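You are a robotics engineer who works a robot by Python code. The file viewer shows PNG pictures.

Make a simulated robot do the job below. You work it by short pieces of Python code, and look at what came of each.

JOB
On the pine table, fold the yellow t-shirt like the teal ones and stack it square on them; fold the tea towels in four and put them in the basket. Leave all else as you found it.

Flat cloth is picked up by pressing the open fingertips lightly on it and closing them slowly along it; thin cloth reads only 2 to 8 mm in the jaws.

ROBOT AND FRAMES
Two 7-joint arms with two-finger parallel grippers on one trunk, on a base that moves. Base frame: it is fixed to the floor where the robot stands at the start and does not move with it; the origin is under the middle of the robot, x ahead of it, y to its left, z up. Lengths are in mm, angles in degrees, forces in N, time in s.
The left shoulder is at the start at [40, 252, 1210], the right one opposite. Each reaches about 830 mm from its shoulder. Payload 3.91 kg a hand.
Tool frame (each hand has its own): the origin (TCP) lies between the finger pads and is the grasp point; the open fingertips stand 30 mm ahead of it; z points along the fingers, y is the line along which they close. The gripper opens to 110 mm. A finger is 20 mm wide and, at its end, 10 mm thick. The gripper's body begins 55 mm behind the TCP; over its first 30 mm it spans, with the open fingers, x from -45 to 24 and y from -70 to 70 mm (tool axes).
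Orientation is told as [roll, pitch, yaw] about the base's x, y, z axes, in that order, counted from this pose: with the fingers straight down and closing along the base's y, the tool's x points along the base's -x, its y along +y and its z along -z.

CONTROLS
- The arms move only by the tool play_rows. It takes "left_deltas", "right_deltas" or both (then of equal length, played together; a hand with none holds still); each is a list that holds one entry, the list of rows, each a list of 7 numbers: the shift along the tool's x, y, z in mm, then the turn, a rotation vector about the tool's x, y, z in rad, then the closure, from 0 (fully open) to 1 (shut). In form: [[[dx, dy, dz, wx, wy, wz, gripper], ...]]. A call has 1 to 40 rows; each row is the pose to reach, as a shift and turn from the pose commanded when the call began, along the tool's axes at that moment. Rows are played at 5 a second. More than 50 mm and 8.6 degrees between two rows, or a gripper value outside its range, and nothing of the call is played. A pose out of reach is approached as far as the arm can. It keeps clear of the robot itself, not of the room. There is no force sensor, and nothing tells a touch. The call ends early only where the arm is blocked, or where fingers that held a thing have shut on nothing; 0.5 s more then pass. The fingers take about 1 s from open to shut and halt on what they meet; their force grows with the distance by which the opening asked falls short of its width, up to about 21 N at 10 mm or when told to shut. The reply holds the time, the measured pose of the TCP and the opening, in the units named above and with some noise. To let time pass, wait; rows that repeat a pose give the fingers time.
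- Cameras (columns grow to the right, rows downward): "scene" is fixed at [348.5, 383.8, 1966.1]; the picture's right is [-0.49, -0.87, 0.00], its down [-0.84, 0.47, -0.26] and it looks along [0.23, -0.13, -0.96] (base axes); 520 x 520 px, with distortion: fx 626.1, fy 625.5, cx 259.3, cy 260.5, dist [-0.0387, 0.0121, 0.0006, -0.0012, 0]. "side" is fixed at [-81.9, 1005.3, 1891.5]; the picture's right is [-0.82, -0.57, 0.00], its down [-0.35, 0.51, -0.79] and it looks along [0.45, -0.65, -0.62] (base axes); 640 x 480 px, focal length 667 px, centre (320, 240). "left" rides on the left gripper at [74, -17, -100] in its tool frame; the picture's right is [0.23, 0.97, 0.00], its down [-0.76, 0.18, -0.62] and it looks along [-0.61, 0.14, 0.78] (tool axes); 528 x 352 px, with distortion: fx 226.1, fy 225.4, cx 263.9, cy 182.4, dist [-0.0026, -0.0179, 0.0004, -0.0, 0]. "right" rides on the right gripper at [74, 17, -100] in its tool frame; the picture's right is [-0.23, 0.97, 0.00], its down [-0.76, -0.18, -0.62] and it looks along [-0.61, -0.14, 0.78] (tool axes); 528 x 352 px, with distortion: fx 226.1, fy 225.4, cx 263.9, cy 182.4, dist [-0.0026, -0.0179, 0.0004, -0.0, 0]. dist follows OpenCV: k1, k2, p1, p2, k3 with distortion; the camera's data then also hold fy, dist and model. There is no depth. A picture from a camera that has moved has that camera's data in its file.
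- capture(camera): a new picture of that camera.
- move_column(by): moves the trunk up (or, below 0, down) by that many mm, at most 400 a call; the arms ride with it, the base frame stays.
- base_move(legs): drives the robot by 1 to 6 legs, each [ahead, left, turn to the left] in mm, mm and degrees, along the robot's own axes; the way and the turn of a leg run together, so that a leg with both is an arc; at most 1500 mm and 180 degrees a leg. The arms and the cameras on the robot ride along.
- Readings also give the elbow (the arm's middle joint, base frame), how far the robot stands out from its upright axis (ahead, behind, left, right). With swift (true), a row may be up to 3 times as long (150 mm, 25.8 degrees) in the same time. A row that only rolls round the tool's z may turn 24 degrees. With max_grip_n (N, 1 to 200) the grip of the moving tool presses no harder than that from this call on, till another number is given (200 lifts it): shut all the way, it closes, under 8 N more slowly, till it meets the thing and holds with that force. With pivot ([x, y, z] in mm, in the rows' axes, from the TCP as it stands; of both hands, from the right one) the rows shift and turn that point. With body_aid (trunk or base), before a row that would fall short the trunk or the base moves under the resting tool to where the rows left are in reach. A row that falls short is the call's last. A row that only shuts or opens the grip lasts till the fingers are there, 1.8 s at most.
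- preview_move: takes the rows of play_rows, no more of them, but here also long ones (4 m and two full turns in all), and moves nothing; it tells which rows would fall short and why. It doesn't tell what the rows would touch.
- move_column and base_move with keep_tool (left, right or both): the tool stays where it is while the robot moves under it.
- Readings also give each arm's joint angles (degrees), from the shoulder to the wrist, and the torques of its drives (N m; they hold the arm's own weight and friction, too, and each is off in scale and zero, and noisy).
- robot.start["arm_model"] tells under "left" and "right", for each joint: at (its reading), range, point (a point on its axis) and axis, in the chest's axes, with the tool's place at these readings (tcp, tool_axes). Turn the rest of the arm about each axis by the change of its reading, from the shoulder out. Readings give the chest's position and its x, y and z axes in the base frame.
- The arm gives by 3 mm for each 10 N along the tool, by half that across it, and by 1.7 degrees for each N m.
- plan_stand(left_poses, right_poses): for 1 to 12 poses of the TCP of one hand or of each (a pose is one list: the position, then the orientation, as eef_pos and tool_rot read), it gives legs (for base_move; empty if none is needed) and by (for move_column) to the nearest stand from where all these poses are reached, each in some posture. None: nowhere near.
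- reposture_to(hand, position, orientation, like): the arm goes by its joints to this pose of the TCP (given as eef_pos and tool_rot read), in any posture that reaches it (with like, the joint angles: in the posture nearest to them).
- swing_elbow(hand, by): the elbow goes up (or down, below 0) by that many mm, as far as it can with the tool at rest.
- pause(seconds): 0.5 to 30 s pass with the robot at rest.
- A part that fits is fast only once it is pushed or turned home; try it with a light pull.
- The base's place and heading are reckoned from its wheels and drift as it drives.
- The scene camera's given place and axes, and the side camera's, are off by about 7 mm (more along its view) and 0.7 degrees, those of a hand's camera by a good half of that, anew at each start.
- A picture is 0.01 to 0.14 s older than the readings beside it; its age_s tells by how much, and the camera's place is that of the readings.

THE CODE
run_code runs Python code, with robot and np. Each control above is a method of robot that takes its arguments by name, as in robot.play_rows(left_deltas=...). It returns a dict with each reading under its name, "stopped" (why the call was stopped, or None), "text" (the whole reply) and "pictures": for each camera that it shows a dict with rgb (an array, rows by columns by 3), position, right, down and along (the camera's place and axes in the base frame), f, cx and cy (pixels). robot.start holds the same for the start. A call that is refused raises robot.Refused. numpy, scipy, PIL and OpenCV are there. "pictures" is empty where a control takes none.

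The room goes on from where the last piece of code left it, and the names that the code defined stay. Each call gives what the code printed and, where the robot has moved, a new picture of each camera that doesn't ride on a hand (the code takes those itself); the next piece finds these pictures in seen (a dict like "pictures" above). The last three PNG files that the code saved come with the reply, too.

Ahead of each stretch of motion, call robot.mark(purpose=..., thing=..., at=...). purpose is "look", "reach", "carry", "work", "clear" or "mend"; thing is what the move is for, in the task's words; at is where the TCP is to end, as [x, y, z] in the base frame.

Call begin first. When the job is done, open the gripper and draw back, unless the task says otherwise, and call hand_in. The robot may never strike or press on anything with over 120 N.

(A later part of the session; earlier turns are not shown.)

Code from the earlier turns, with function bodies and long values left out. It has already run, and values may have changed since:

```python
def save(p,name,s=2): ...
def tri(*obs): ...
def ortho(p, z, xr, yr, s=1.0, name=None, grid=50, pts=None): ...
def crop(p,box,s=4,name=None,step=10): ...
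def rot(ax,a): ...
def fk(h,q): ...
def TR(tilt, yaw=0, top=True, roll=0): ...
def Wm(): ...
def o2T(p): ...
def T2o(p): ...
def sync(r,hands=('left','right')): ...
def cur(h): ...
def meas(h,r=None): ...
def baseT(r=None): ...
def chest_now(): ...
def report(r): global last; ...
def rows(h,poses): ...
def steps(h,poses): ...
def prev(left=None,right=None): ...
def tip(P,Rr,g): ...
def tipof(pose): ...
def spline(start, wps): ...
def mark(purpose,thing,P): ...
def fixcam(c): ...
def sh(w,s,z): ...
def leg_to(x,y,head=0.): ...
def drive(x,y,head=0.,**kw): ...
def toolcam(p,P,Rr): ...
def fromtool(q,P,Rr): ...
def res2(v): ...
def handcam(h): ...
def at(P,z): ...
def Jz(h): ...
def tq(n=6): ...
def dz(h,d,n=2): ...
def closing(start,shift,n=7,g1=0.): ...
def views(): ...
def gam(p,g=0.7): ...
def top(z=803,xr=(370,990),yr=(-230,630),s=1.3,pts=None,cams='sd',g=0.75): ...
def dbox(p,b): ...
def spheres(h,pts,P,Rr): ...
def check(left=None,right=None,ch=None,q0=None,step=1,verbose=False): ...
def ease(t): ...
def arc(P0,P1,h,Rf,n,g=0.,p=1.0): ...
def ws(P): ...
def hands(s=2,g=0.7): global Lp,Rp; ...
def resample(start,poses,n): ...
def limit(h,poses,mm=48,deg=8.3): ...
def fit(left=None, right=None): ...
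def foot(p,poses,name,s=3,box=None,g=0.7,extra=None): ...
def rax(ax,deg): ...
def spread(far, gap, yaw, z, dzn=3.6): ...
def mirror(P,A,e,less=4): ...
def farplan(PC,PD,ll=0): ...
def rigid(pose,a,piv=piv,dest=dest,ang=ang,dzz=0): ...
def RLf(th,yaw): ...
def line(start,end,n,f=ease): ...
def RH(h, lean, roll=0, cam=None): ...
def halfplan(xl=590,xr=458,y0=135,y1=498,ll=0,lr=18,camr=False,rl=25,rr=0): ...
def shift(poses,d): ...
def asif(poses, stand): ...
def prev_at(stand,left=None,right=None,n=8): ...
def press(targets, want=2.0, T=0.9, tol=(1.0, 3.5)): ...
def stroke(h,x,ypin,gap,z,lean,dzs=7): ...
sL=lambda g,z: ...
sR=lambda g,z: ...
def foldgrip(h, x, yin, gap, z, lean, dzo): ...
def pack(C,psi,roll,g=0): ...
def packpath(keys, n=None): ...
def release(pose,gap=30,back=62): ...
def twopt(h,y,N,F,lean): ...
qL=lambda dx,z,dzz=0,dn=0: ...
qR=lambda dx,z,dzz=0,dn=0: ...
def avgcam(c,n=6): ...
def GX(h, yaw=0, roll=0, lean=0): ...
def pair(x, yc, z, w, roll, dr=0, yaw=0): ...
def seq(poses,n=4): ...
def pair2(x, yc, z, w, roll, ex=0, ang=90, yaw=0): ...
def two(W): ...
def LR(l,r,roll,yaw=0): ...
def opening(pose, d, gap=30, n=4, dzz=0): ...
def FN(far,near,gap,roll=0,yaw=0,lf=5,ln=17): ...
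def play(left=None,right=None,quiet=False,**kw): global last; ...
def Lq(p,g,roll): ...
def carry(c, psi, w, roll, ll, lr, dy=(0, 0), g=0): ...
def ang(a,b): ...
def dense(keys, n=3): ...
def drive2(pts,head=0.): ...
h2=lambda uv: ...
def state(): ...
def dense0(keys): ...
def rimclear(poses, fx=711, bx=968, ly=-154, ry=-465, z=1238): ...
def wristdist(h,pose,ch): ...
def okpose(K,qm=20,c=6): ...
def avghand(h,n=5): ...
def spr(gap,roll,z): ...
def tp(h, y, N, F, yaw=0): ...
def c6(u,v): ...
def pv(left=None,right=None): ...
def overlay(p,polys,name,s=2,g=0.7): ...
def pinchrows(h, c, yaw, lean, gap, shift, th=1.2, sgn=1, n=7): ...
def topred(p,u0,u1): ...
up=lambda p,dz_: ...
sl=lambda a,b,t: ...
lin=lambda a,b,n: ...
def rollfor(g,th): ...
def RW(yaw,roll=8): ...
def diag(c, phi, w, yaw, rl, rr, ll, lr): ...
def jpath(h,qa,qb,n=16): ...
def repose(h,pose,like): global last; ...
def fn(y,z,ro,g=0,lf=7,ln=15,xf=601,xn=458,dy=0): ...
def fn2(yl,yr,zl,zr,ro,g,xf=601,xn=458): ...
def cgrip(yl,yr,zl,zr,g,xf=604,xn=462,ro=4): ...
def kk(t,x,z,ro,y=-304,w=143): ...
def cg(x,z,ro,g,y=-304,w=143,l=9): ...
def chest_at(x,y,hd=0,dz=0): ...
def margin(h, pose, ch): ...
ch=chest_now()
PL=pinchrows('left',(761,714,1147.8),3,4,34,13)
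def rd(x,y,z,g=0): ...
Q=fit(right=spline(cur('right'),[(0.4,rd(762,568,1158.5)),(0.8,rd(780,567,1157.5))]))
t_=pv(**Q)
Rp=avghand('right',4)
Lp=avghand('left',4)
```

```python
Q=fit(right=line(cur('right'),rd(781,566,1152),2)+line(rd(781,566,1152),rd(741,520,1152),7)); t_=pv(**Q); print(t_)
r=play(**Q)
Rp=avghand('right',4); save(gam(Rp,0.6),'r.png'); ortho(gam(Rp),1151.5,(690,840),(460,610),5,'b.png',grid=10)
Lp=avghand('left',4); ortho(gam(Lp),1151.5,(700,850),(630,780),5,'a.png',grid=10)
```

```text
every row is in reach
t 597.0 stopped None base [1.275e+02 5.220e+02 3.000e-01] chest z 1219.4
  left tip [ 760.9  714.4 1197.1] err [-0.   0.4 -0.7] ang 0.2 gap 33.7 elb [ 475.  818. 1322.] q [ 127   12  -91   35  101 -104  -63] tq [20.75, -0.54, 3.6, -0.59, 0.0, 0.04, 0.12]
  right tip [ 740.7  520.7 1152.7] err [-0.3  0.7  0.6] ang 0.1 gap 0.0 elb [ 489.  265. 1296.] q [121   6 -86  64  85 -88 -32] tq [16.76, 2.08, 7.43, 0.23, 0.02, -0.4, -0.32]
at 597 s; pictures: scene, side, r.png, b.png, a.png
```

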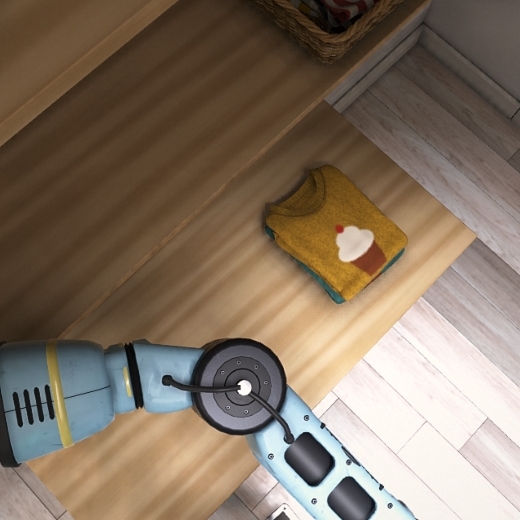

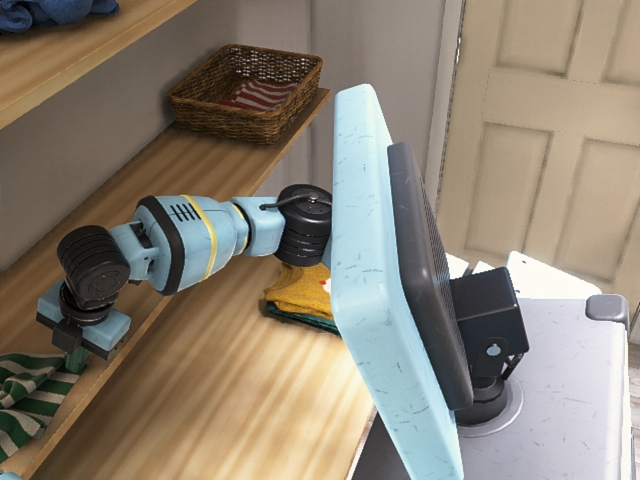

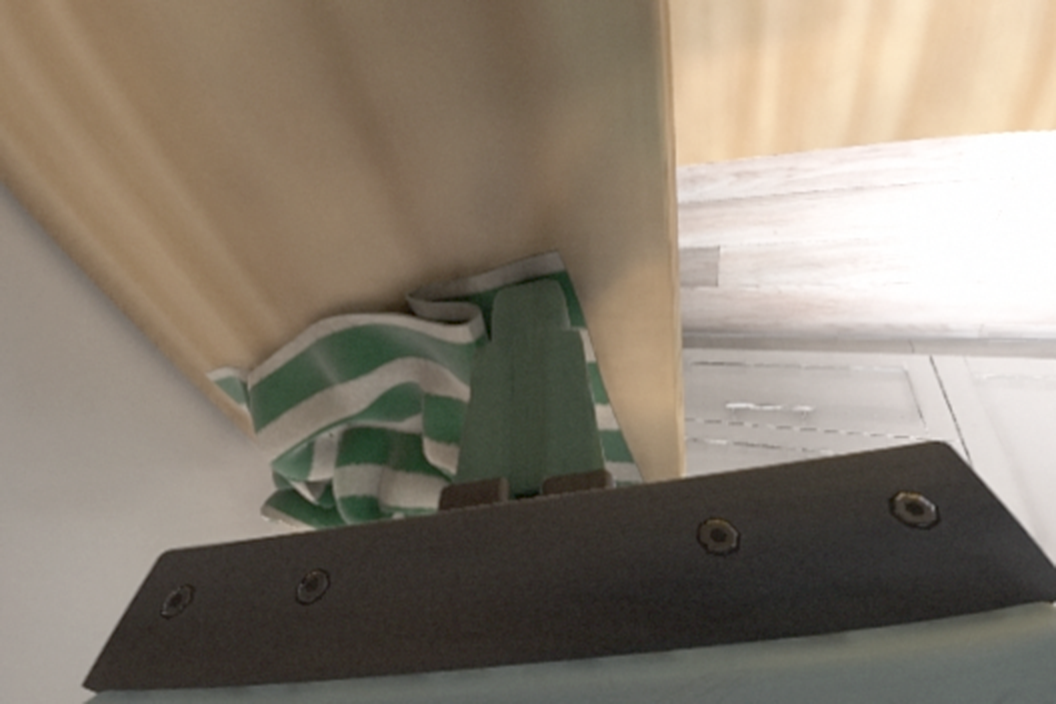

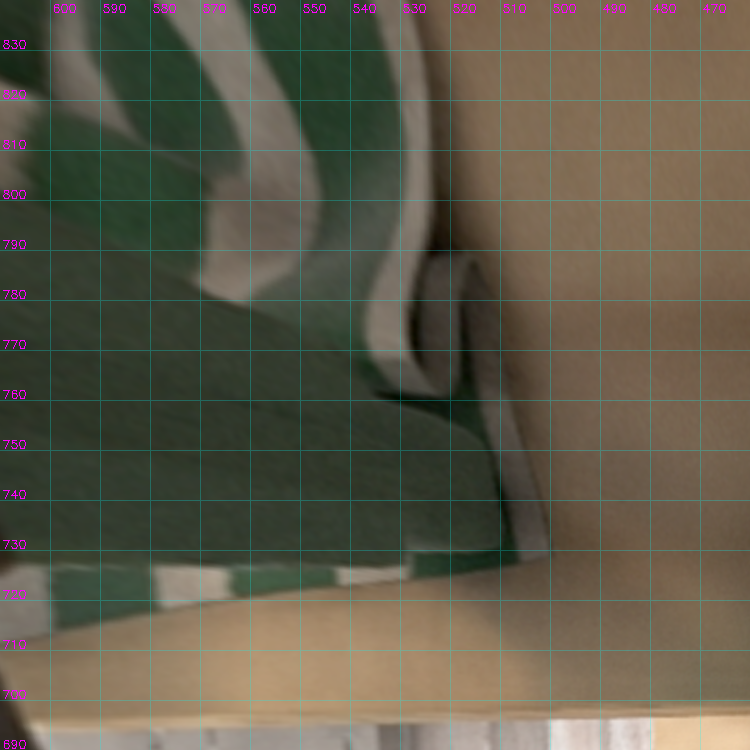

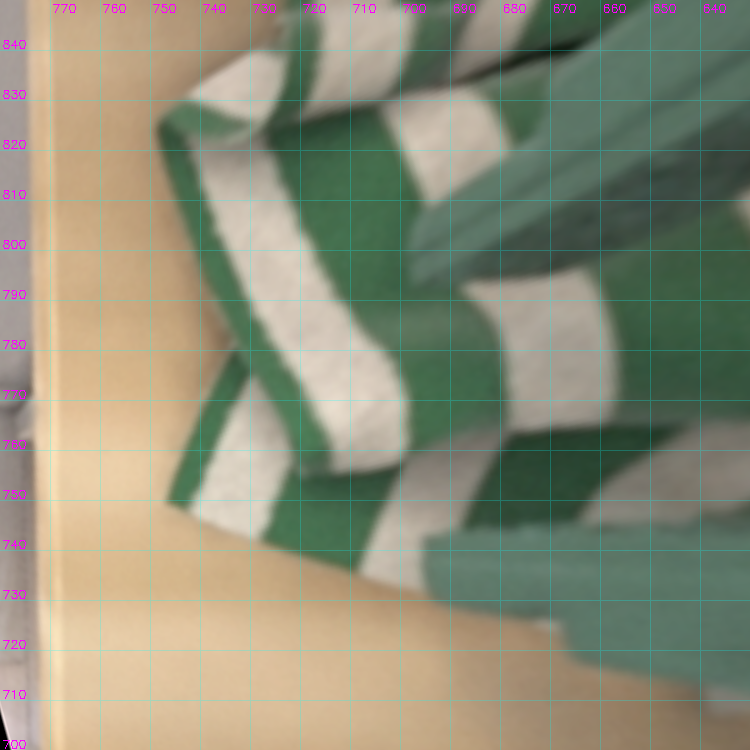

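```python
def pinpose(h,N,yaw,lean,gap,dh):
    # near fingertip centre N at rest; the far one is dh higher
    ro=np.degrees(np.arcsin(dh/(gap+10))); d=rot('z',yaw)@np.array([np.cos(np.radians(ro)),0,np.sin(np.radians(ro))])
    return tip(np.array(N,float)+d*(gap/2+5),GX(h,yaw,ro,lean),gap)
R_=[pinpose('right',(736.3,520-3*a,1150.3-1.6*min(1,2*a)),9*a,3+3*a,g,3.45+1.1*a) for a,g in zip(np.linspace(0,1,9)[1:],[3,6,10,15,20,25,30,34])]
print(steps('right',R_)); t_=pv(right=R_); print(t_)
if 'every row' in t_: r=play(right=R_)
Rp=avghand('right',4); crop(gam(Rp,0.6),(160,90,340,220),6,'a.png'); ortho(gam(Rp),1151.5,(690,840),(460,610),5,'b.png',grid=10)
```

```text
(np.float64(3.6313046289665447), np.float64(4.184780086446676))
every row is in reach
t 599.1 stopped None base [1.275e+02 5.220e+02 3.000e-01] chest z 1219.6
  left tip [ 760.8  713.9 1197.5] err [-0.2 -0.  -0.3] ang 0.2 gap 33.7 elb [ 475.  817. 1322.] q [ 127   12  -91   35  101 -104  -63] tq [21.2, 0.12, 3.63, -0.37, 0.03, 0.08, 0.1]
  right tip [ 755.7  519.9 1152.8] err [-2.  -0.6  1.8] ang 0.4 gap 34.3 elb [ 482.  343. 1292.] q [121  -7 -82  28  93 -97 -63] tq [17.49, 2.14, 4.11, 1.26, -0.19, 0.25, -0.27]
at 599 s; pictures: scene, side, a.png, b.png
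```

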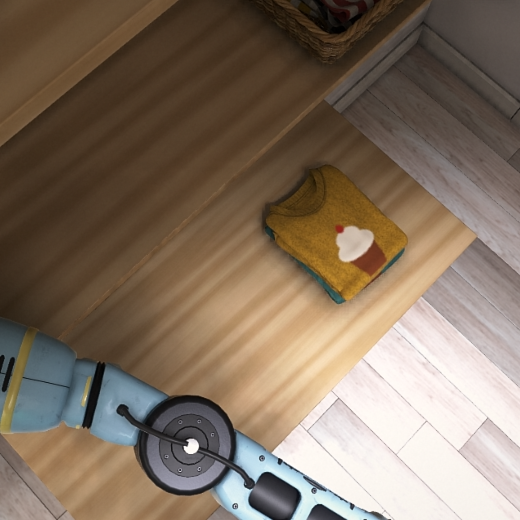

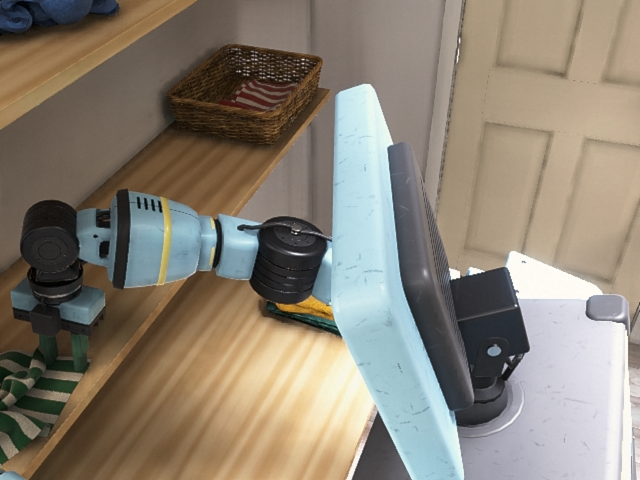

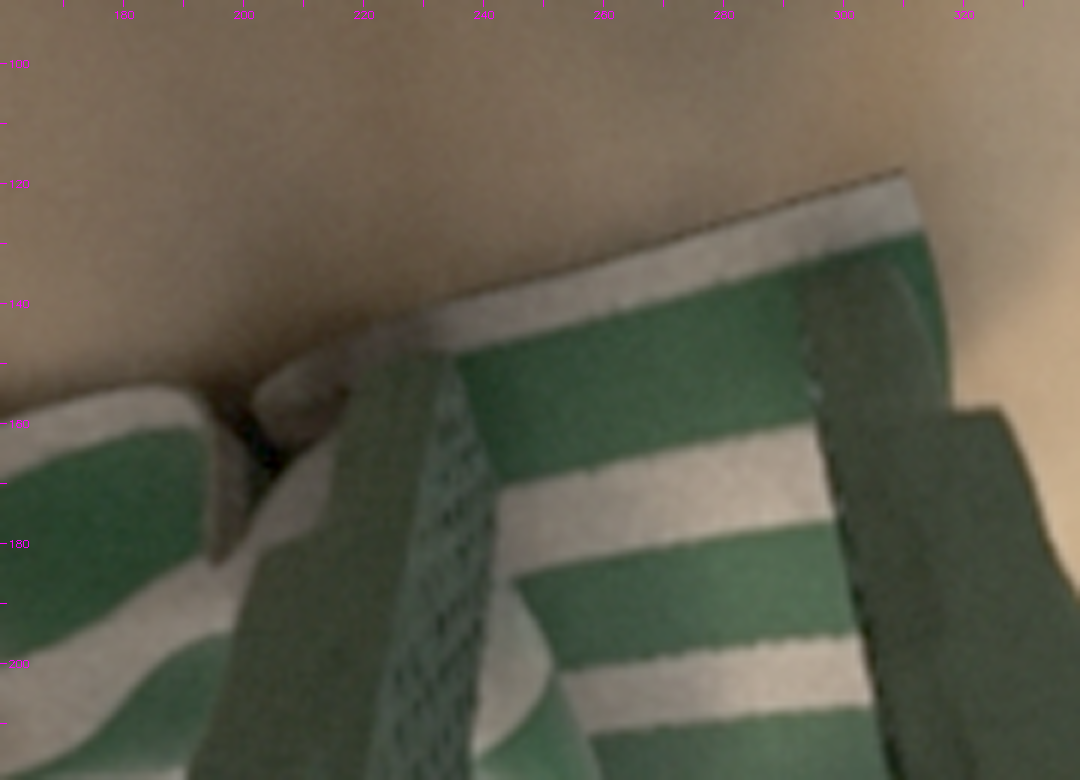

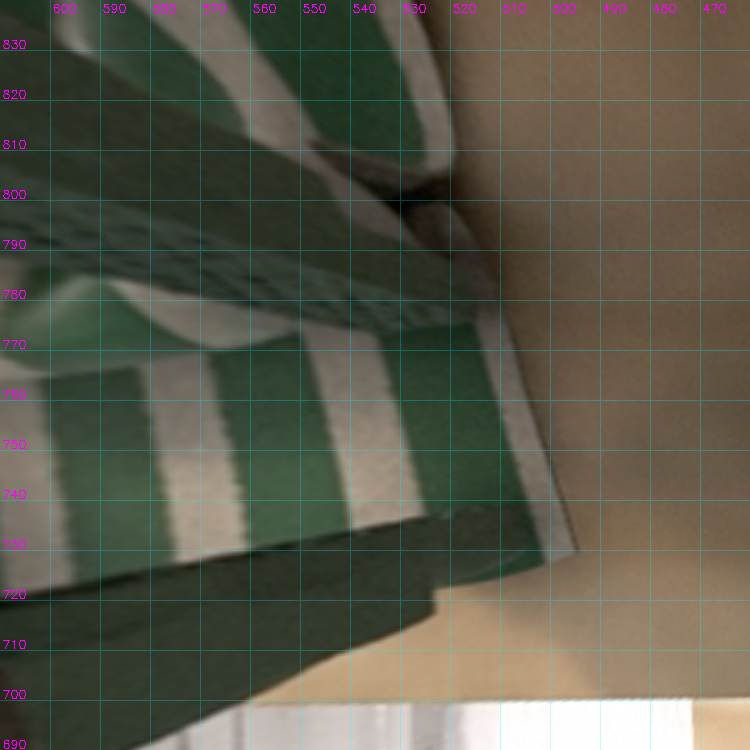

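```python
PR=pinchrows('right',(739.6,511.5,1147.6),16,5,34,13)
a=cur('right'); R_=spline(a,[(0.4,up(a,7)),(0.6,up(PR[0],9)),(0.4,PR[0])]); t_=pv(right=R_+PR[1:]); print(t_)
if 'every row' in t_:
    mark('reach','green tea towel, right corner',PR[0][0]); r=play(right=R_)
Rp=avghand('right',4); crop(gam(Rp,0.6),(160,90,340,220),6,'a.png')
Lp=avghand('left',4); ortho(gam(Lp),1151.5,(700,850),(630,780),5,'b.png',grid=10); crop(gam(Lp),(220,60,400,200),6,'c.png')
```

```text
every row is in reach
t 600.9 stopped None base [1.275e+02 5.220e+02 3.000e-01] chest z 1219.7
  left tip [ 760.8  713.9 1198. ] err [-0.2 -0.   0.2] ang 0.2 gap 33.7 elb [ 475.  817. 1322.] q [ 127   12  -91   35  101 -104  -63] tq [20.54, -0.32, 3.44, -0.64, 0.01, 0.12, 0.1]
  right tip [ 739.2  511.8 1149.7] err [-0.4  0.3  2.1] ang 0.1 gap 34.3 elb [ 482.  339. 1290.] q [ 120   -7  -81   28   94 -102  -69] tq [17.52, 1.36, 4.37, 1.29, 0.11, -0.13, -0.31]
at 601 s; pictures: scene, side, a.png, b.png, c.png
```

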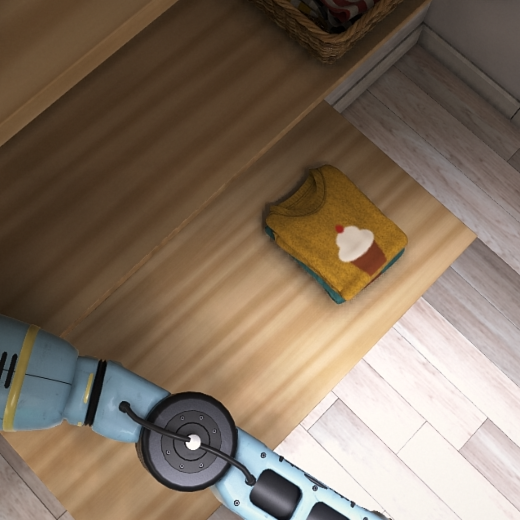

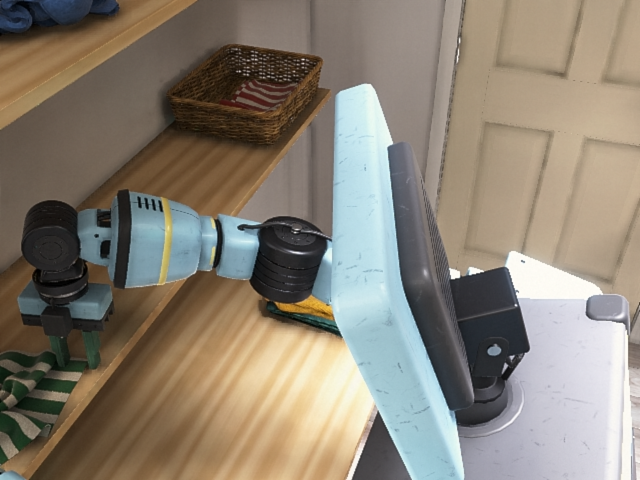

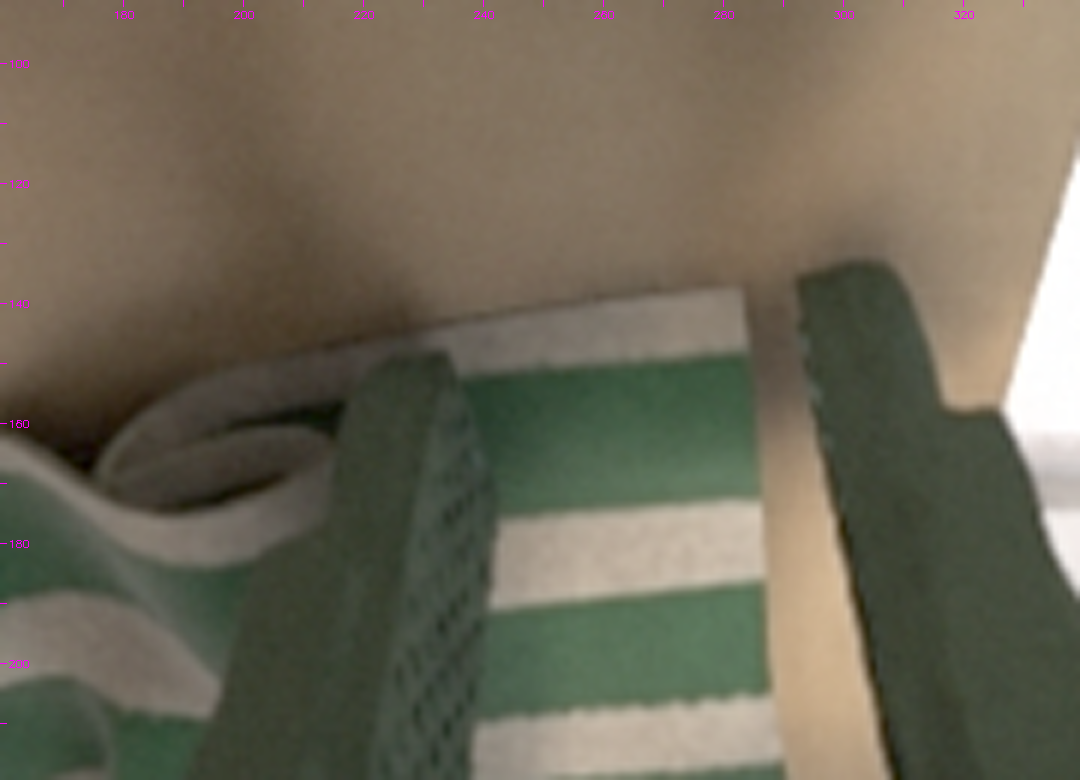

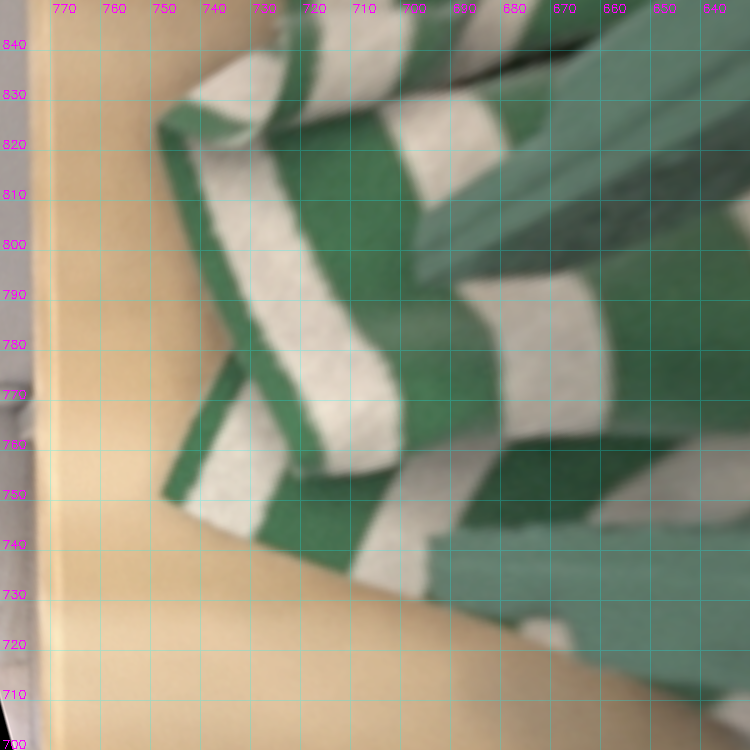

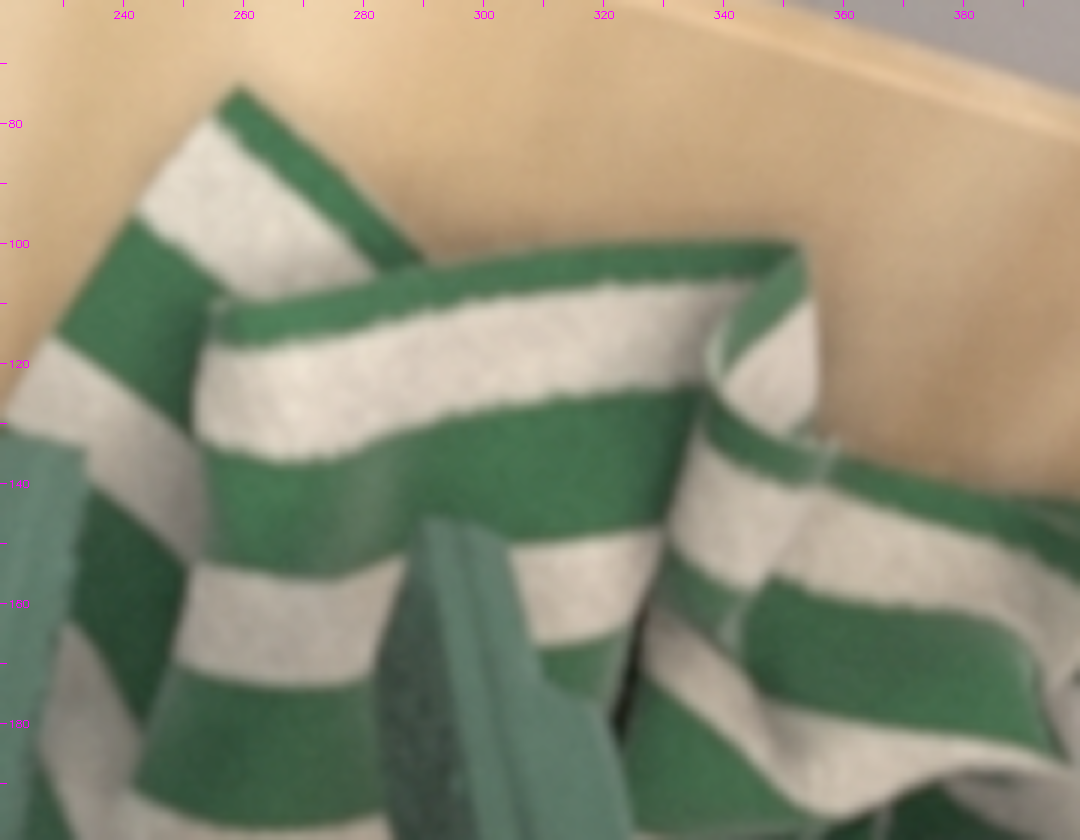

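```python
K=np.array([751,747,0.]); yw=-23; u_=rot('z',yw)@np.array([1,0,0.]); v_=rot('z',yw)@np.array([0,-1,0.])
def ld(u,v,z,g=0,ro=20): return tip(K+u*u_+v*v_+[0,0,z],GX('left',yw,ro,3),g)
L=fit(spline(cur('left'),[(0.8,ld(-8,16,1180)),(0.6,ld(-1,17,1159)),(0.8,ld(21,17,1157.5))]))['left']
R_=PR[1:]+[PR[-1]]; t_=pv(L,R_); print(t_); o=check(left=L)
if 'every row' in t_: r=play(left=L,right=R_)
Rp=avghand('right',4); crop(gam(Rp,0.6),(160,90,340,220),6,'a.png')
Lp=avghand('left',4); ortho(gam(Lp),1151.5,(700,850),(630,780),5,'b.png',grid=10); crop(gam(Lp),(200,70,380,210),6,'c.png')
```

```text
every row is in reach
left ikerr 0.0 {'shelf': (58, 'body', 14), 'upper': (92, 'wrist', 0), 'wall': (148, 'body', 0), 'table': (436, 'body', 14), 'basket': (827, 'body', 0)} qmin [ 122.   16.  -90.   42.   95. -102.  -75.] qmax [127.  37. -87.  77. 101. -84. -62.]
t 604.1 stopped None base [1.275e+02 5.220e+02 3.000e-01] chest z 1220.0
  left tip [ 763.2  723.2 1157.5] err [-0.3  0.   0. ] ang 0.2 gap 0.0 elb [ 448.  927. 1292.] q [123  32 -89  70  97 -83 -75] tq [19.07, -1.22, 6.94, -0.54, -0.14, 0.4, 0.09]
  right tip [ 750.4  515.5 1150.1] err [-1.7  0.4  2.5] ang 0.1 gap 2.4 elb [ 482.  340. 1290.] q [120  -7 -81  28  92 -99 -69] tq [16.39, 1.51, 4.06, 1.14, -0.06, 0.17, -0.33]
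at 604 s; pictures: scene, side, a.png, b.png, c.png
```

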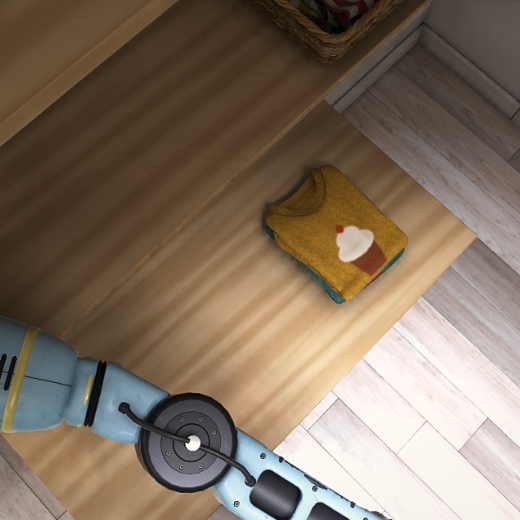

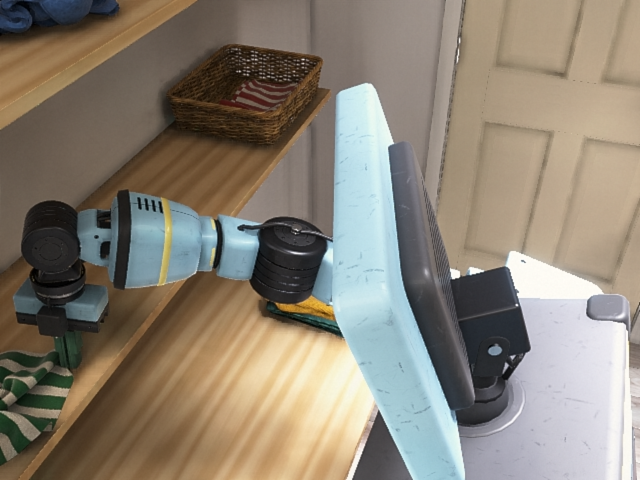

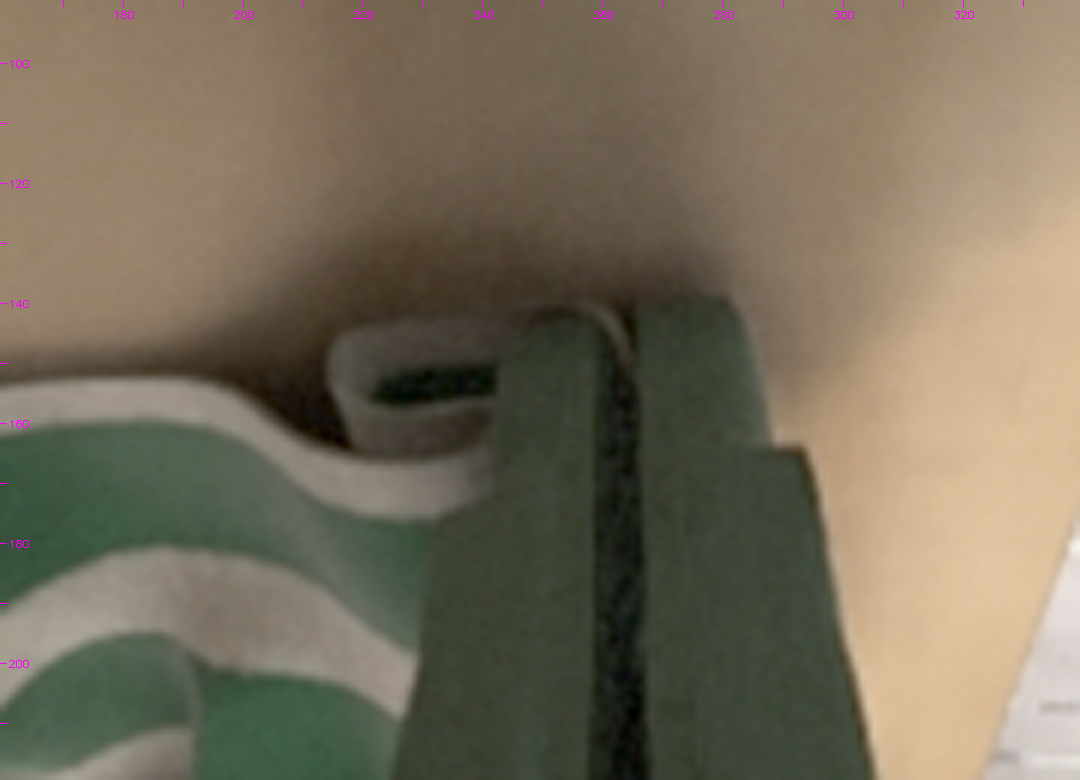

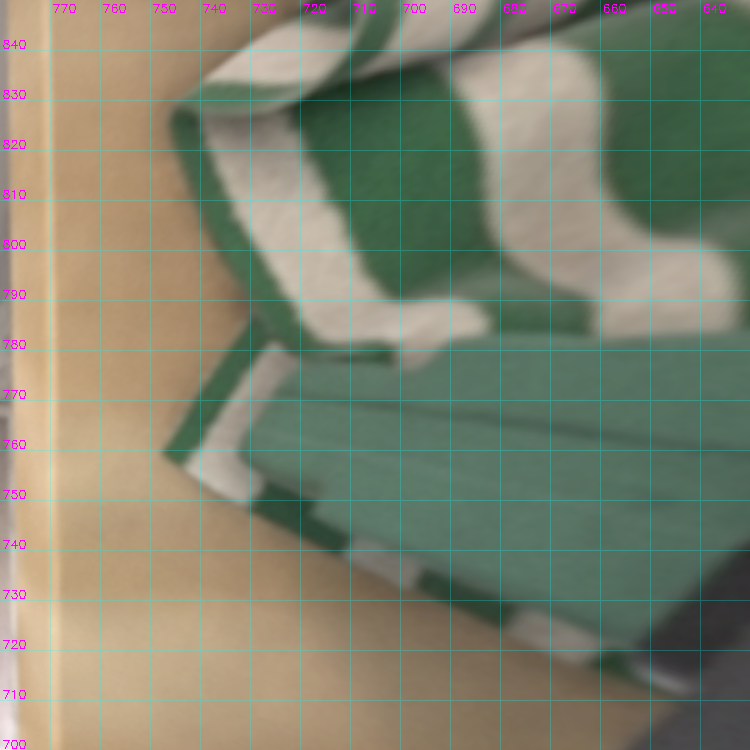

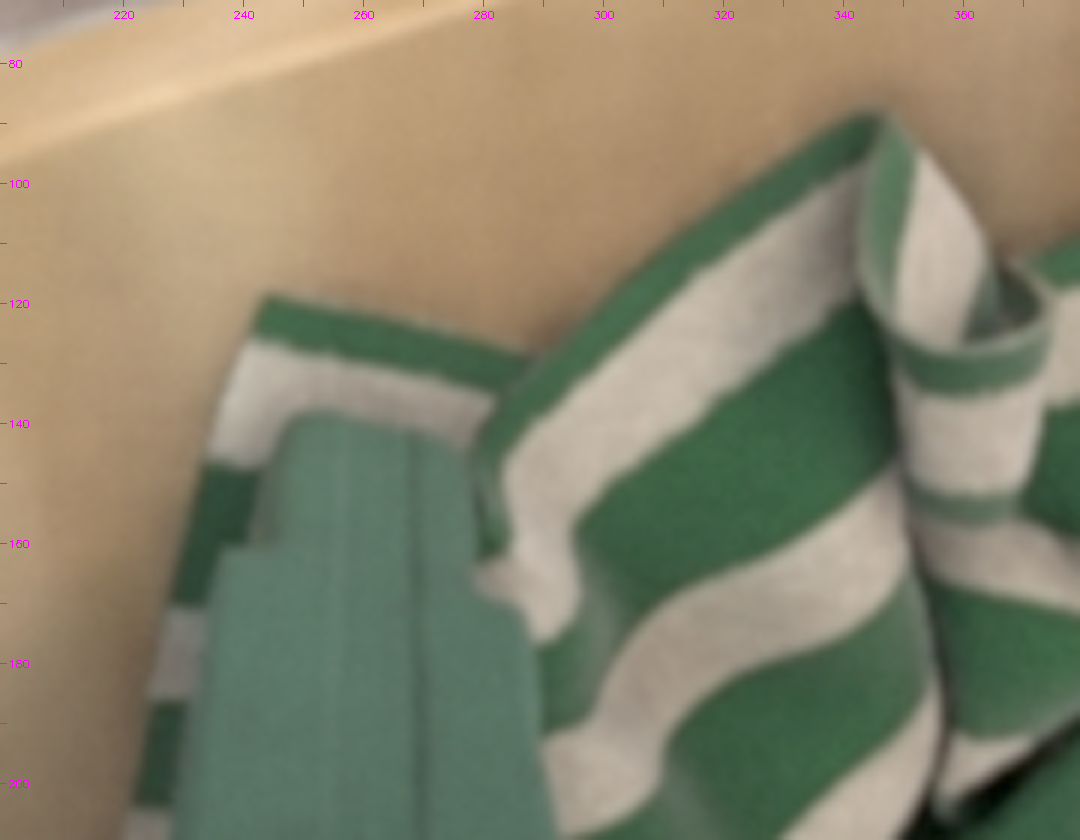

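```python
L=line(cur('left'),pinpose('left',(759,726,1151.2),-24,3,0,3.42),2)+[pinpose('left',(759,726,1151.2-1.6*min(1,2*a)),-24-4*a,3+1*a,g,3.45+1.1*a) for a,g in zip(np.linspace(0,1,9)[1:],[3,6,10,15,20,25,30,35])]
print(steps('left',L)); t_=pv(left=L); print(t_)
if 'every row' in t_:
    mark('work','green tea towel: free the left corner',L[-1][0]); r=play(left=L)
Lp=avghand('left',4); ortho(gam(Lp),1151.5,(700,850),(630,780),5,'b.png',grid=10); crop(gam(Lp),(180,70,360,210),6,'c.png')
```

```text
(np.float64(3.558559991502926), np.float64(4.0174841017415295))
every row is in reach
t 606.6 stopped None base [1.275e+02 5.220e+02 3.000e-01] chest z 1219.8
  left tip [ 777.2  715.5 1152.8] err [-1.6 -0.1  1. ] ang 0.3 gap 34.7 elb [ 480.  829. 1297.] q [122  14 -90  37 100 -98 -94] tq [20.24, -0.87, 3.39, -0.54, -0.1, 0.18, 0.03]
  right tip [ 750.4  515.5 1150.1] err [-1.8  0.4  2.5] ang 0.2 gap 2.4 elb [ 482.  340. 1290.] q [120  -7 -81  28  92 -99 -69] tq [16.35, 1.61, 4.07, 1.33, -0.03, 0.08, -0.31]
at 607 s; pictures: scene, side, b.png, c.png
```

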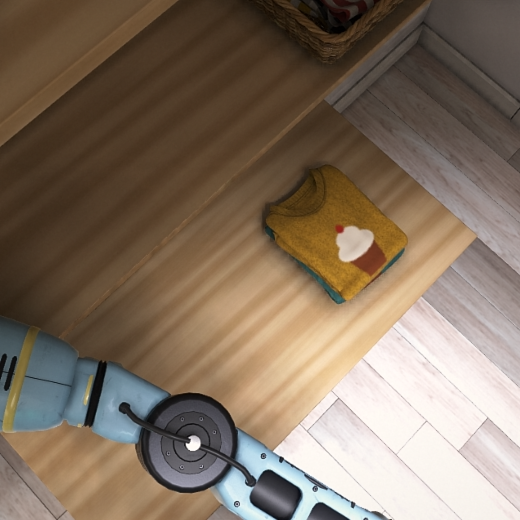

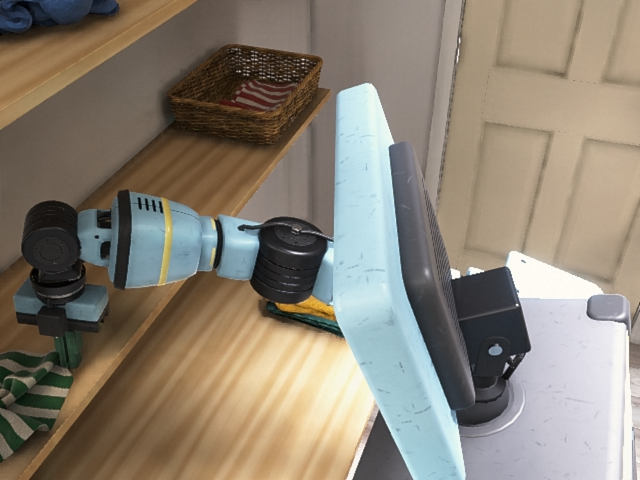

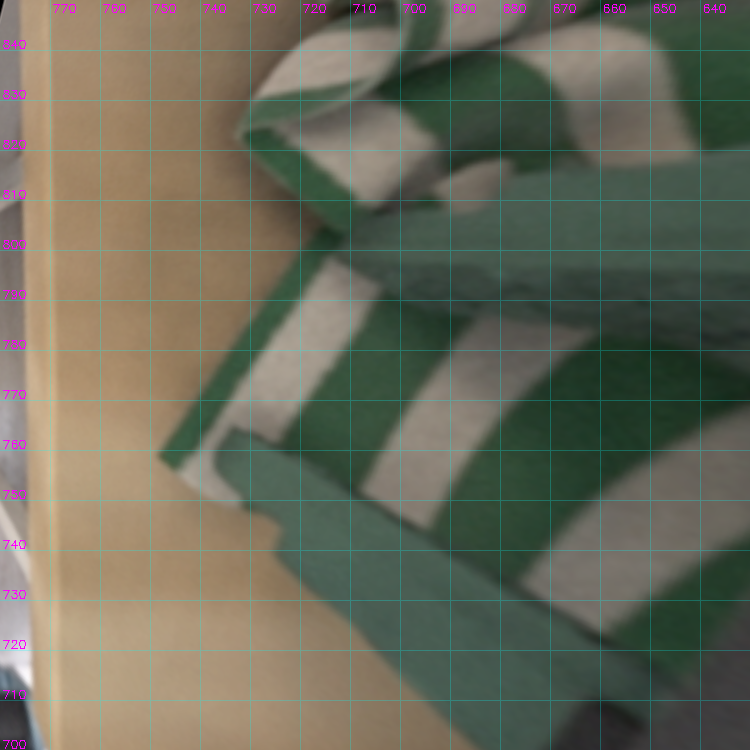

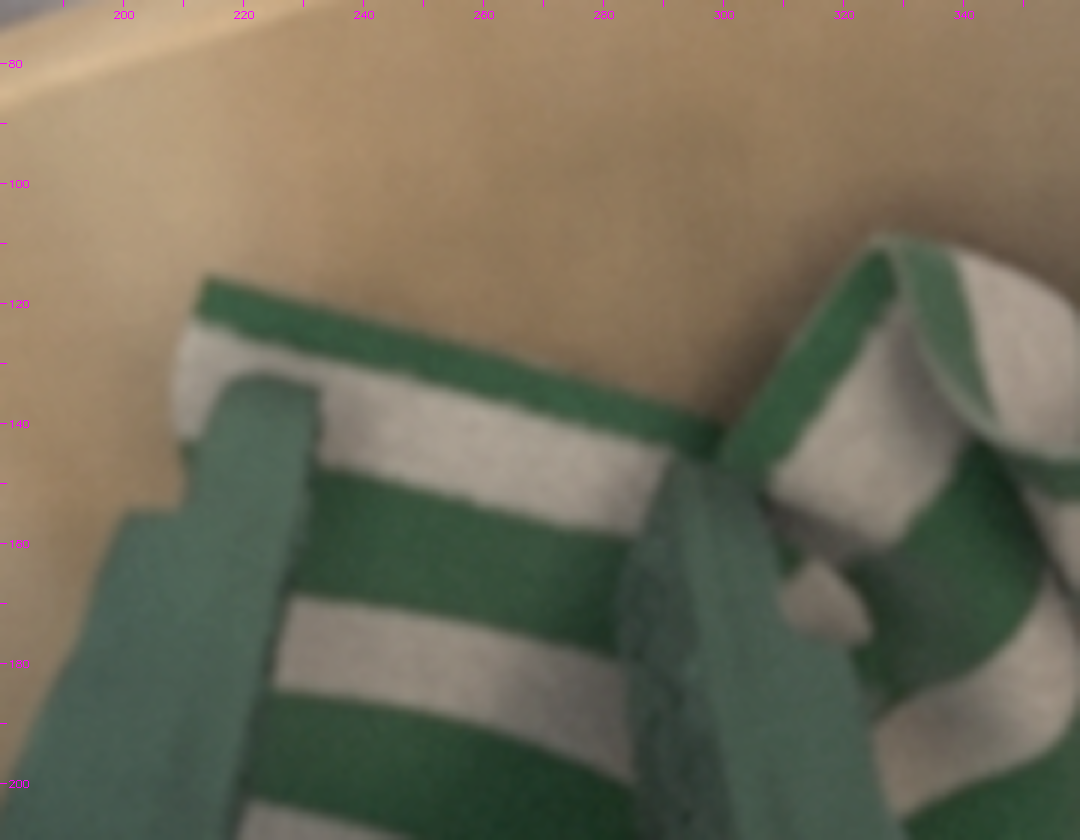

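```python
PL=pinchrows('left',(762.8,727.8,1147.8),-34,4,34,13)
a=cur('left'); L=spline(a,[(0.4,up(a,7)),(0.6,up(PL[0],9)),(0.4,PL[0])]); t_=pv(left=L+PL[1:]); print(t_)
if 'every row' in t_:
    mark('reach','green tea towel, left corner',PL[0][0]); r=play(left=L)
Lp=avghand('left',4); crop(gam(Lp),(180,70,360,210),6,'c.png')
```

```text
every row is in reach
t 608.3 stopped None base [1.275e+02 5.221e+02 3.000e-01] chest z 1219.9
  left tip [ 761.8  727.9 1149.3] err [-1.3  0.1  1.5] ang 0.4 gap 35.0 elb [ 479.  837. 1296.] q [ 122   16  -90   39  100 -102  -99] tq [18.68, -0.44, 3.63, 0.15, 0.08, -0.12, 0.13]
  right tip [ 750.5  515.6 1150.1] err [-1.7  0.4  2.5] ang 0.2 gap 2.4 elb [ 482.  340. 1290.] q [120  -7 -81  28  92 -99 -69] tq [16.37, 1.59, 3.95, 1.21, -0.04, 0.24, -0.33]
at 608 s; pictures: scene, side, c.png
```

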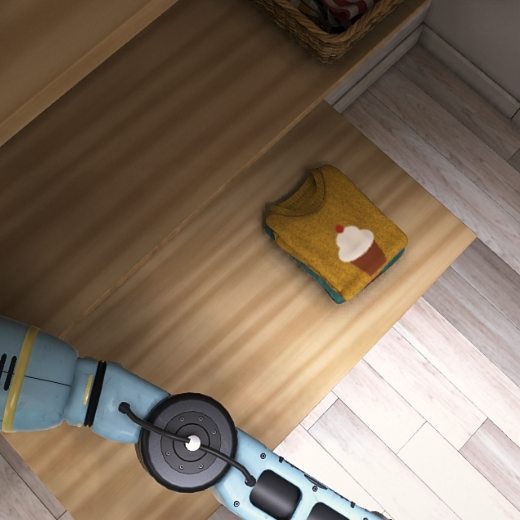

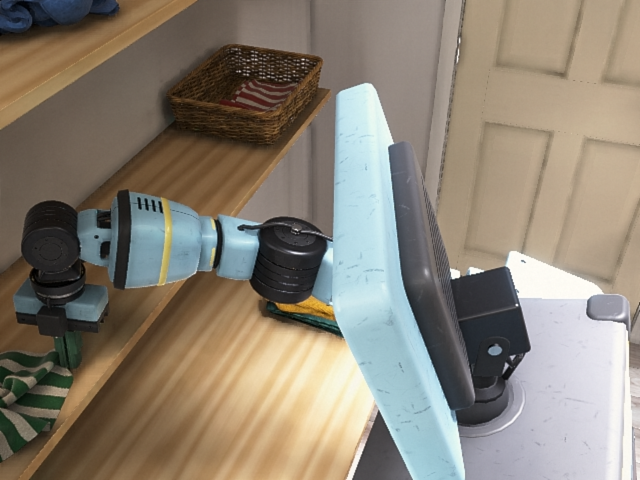

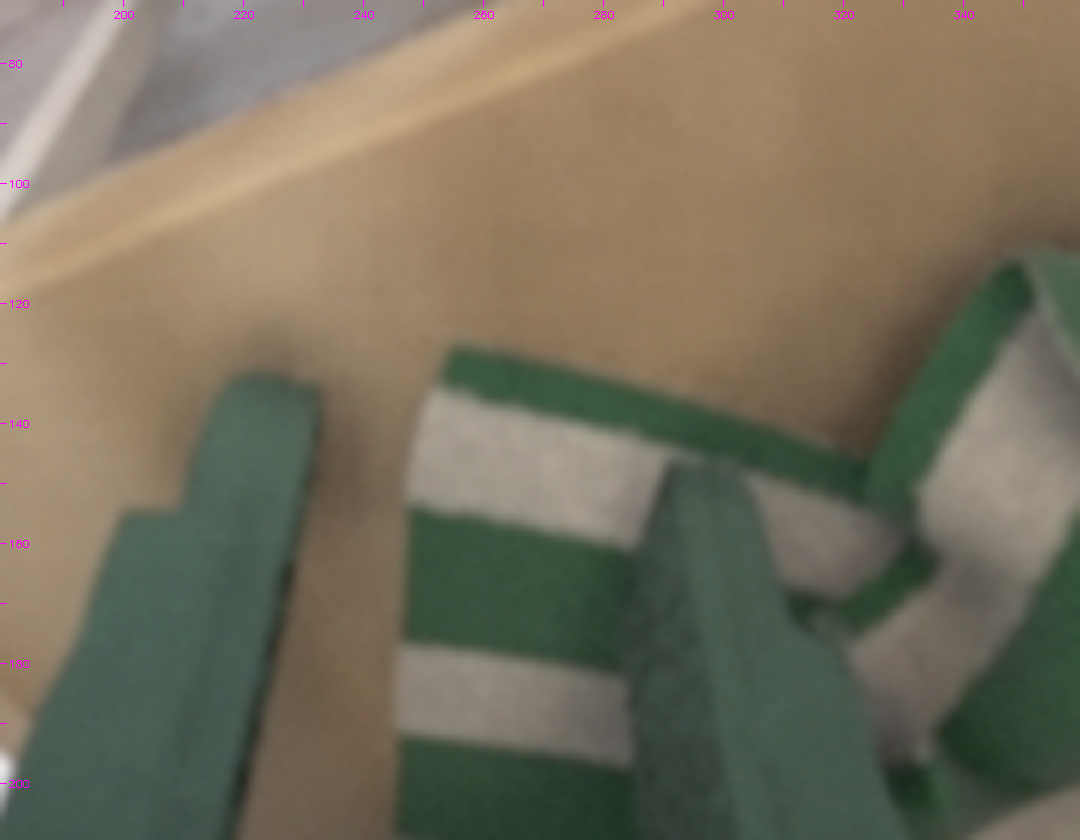

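```python
PL=pinchrows('left',(762.8+5.8,727.8-3.9,1147.6),-36,4,34,13)
a=cur('left'); L=[up(a,6),up(PL[0],6),up(PL[0],2),PL[0]]
r=play(left=L)
Lp=avghand('left',4); crop(gam(Lp),(180,70,360,210),6,'c.png')
```

```text
t 609.2 stopped None base [1.275e+02 5.221e+02 3.000e-01] chest z 1219.9
  left tip [ 768.1  723.5 1149.7] err [-0.5 -0.4  2.1] ang 0.1 gap 35.0 elb [ 483.  815. 1295.] q [ 122   12  -90   32   99 -103 -105] tq [19.29, 0.62, 2.95, 0.01, -0.22, 0.02, 0.16]
  right tip [ 750.5  515.6 1150.1] err [-1.7  0.4  2.5] ang 0.2 gap 2.4 elb [ 482.  340. 1290.] q [120  -7 -81  28  92 -99 -69] tq [16.42, 1.81, 4.08, 1.28, -0.03, 0.13, -0.32]
at 609 s; pictures: scene, side, c.png
```

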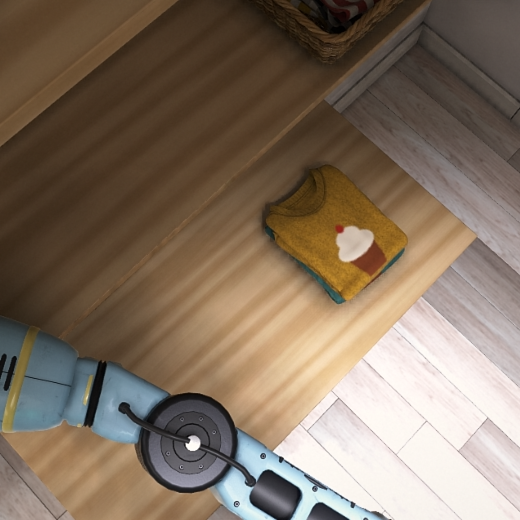

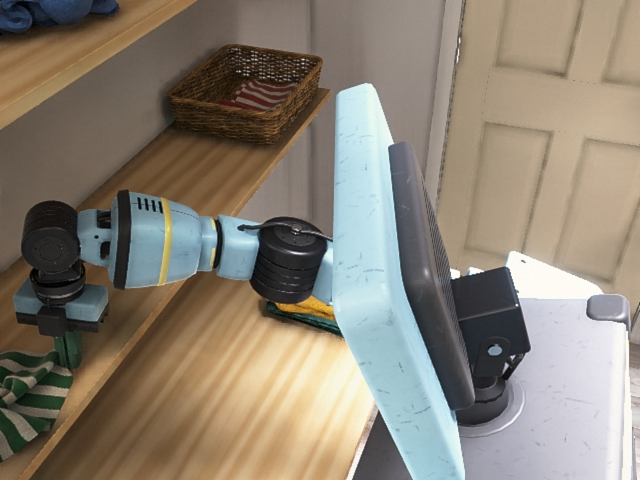

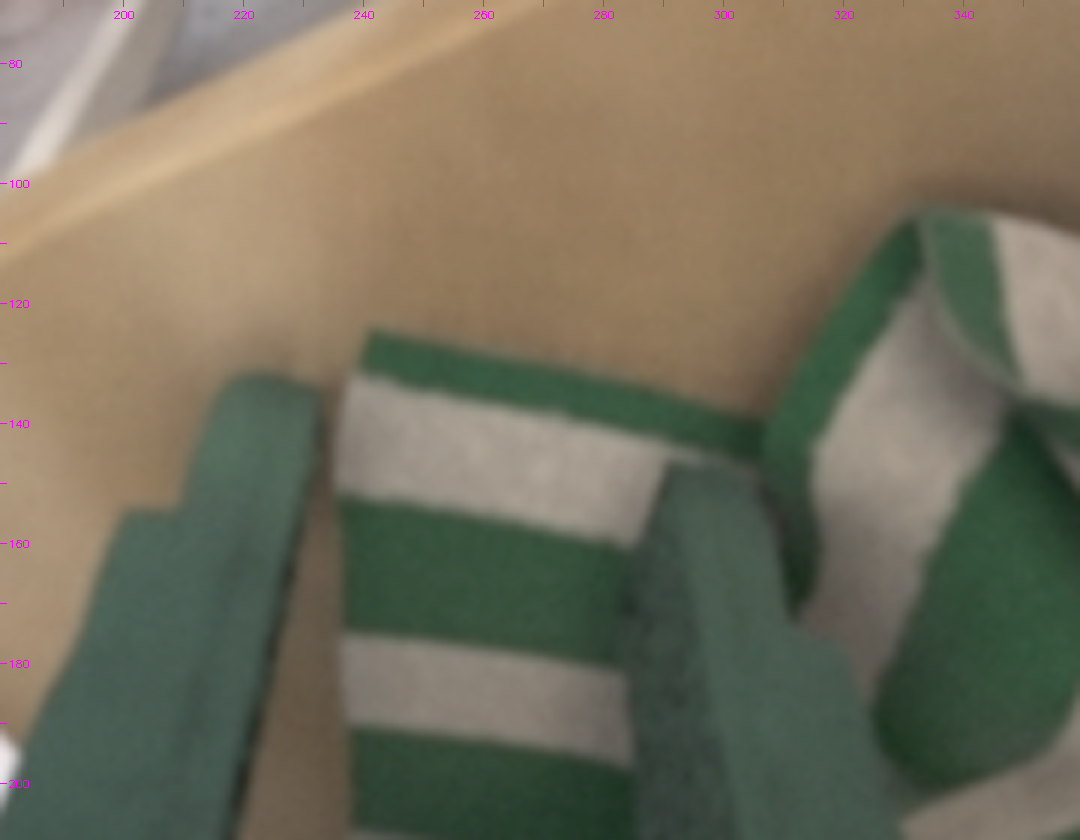

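```python
t_=pv(left=PL[1:]); print(t_)
r=play(left=PL[1:]+[PL[-1]])
W=[(1.0,(tip((745,722,1200),GX('left',-20,12,3),0),tip((728,508,1200),GX('right',9,12,4),0)))]
Q=two(W); o=check(**Q); t_=pv(**Q); print(t_)
if r['left_finger_gap']>1.5 and 'every row' in t_:
    mark('carry','green tea towel by its front corners',pair2(545,560,1318,258,10)[1][0]); r=play(**Q)
Lp=avghand('left',3);Rp=avghand('right',3); save(gam(Lp),'l.png'); save(gam(Rp),'r.png')
```

```text
every row is in reach
t 610.9 stopped None base [1.275e+02 5.221e+02 3.000e-01] chest z 1219.9
  left tip [ 778.2  716.7 1149.8] err [-1.1  0.4  2.2] ang 0.3 gap 2.7 elb [ 483.  815. 1294.] q [ 121   12  -89   32   99 -100 -105] tq [18.68, -0.81, 2.69, -0.04, 0.06, 0.19, 0.05]
  right tip [ 750.5  515.5 1150.1] err [-1.7  0.4  2.5] ang 0.2 gap 2.4 elb [ 482.  340. 1290.] q [120  -7 -81  28  92 -98 -69] tq [16.55, 1.28, 4.18, 1.1, 0.0, -0.06, -0.3]
left ikerr 0.0 {'shelf': (71, 'body', 0), 'upper': (93, 'wrist', 4), 'wall': (142, 'body', 0), 'table': (436, 'upper', 0), 'basket': (806, 'body', 0)} qmin [ 122.   14.  -89.   36.   99.  -99. -101.] qmax [126.  26. -87.  61.  99. -96. -74.]
right ikerr 0.0 {'shelf': (71, 'body', 0), 'upper': (94, 'wrist', 4), 'wall': (162, 'body', 0), 'table': (397, 'upper', 0), 'basket': (422, 'fore', 4)} qmin [120.  -5. -81.  32.  91. -98. -67.] qmax [123.   4. -79.  53.  92. -97. -49.]
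arm-arm (97, 'body', 'body', 0)
every row is in reach
t 612.4 stopped None base [1.275e+02 5.221e+02 3.000e-01] chest z 1218.9
  left tip [ 745.1  722.4 1200. ] err [ 0.2  0.4 -0. ] ang 0.1 gap 2.7 elb [ 452.  897. 1323.] q [128  27 -91  61 102 -94 -74] tq [19.36, -1.5, 6.13, -1.18, 0.04, 0.15, 0.09]
  right tip [ 727.5  508.2 1200. ] err [-0.4  0.2  0. ] ang 0.4 gap 2.4 elb [ 483.  276. 1315.] q [125   4 -81  53  93 -97 -49] tq [19.04, 1.54, 7.65, 0.05, -0.01, -0.05, -0.33]
at 612 s; pictures: scene, side, l.png, r.png
```

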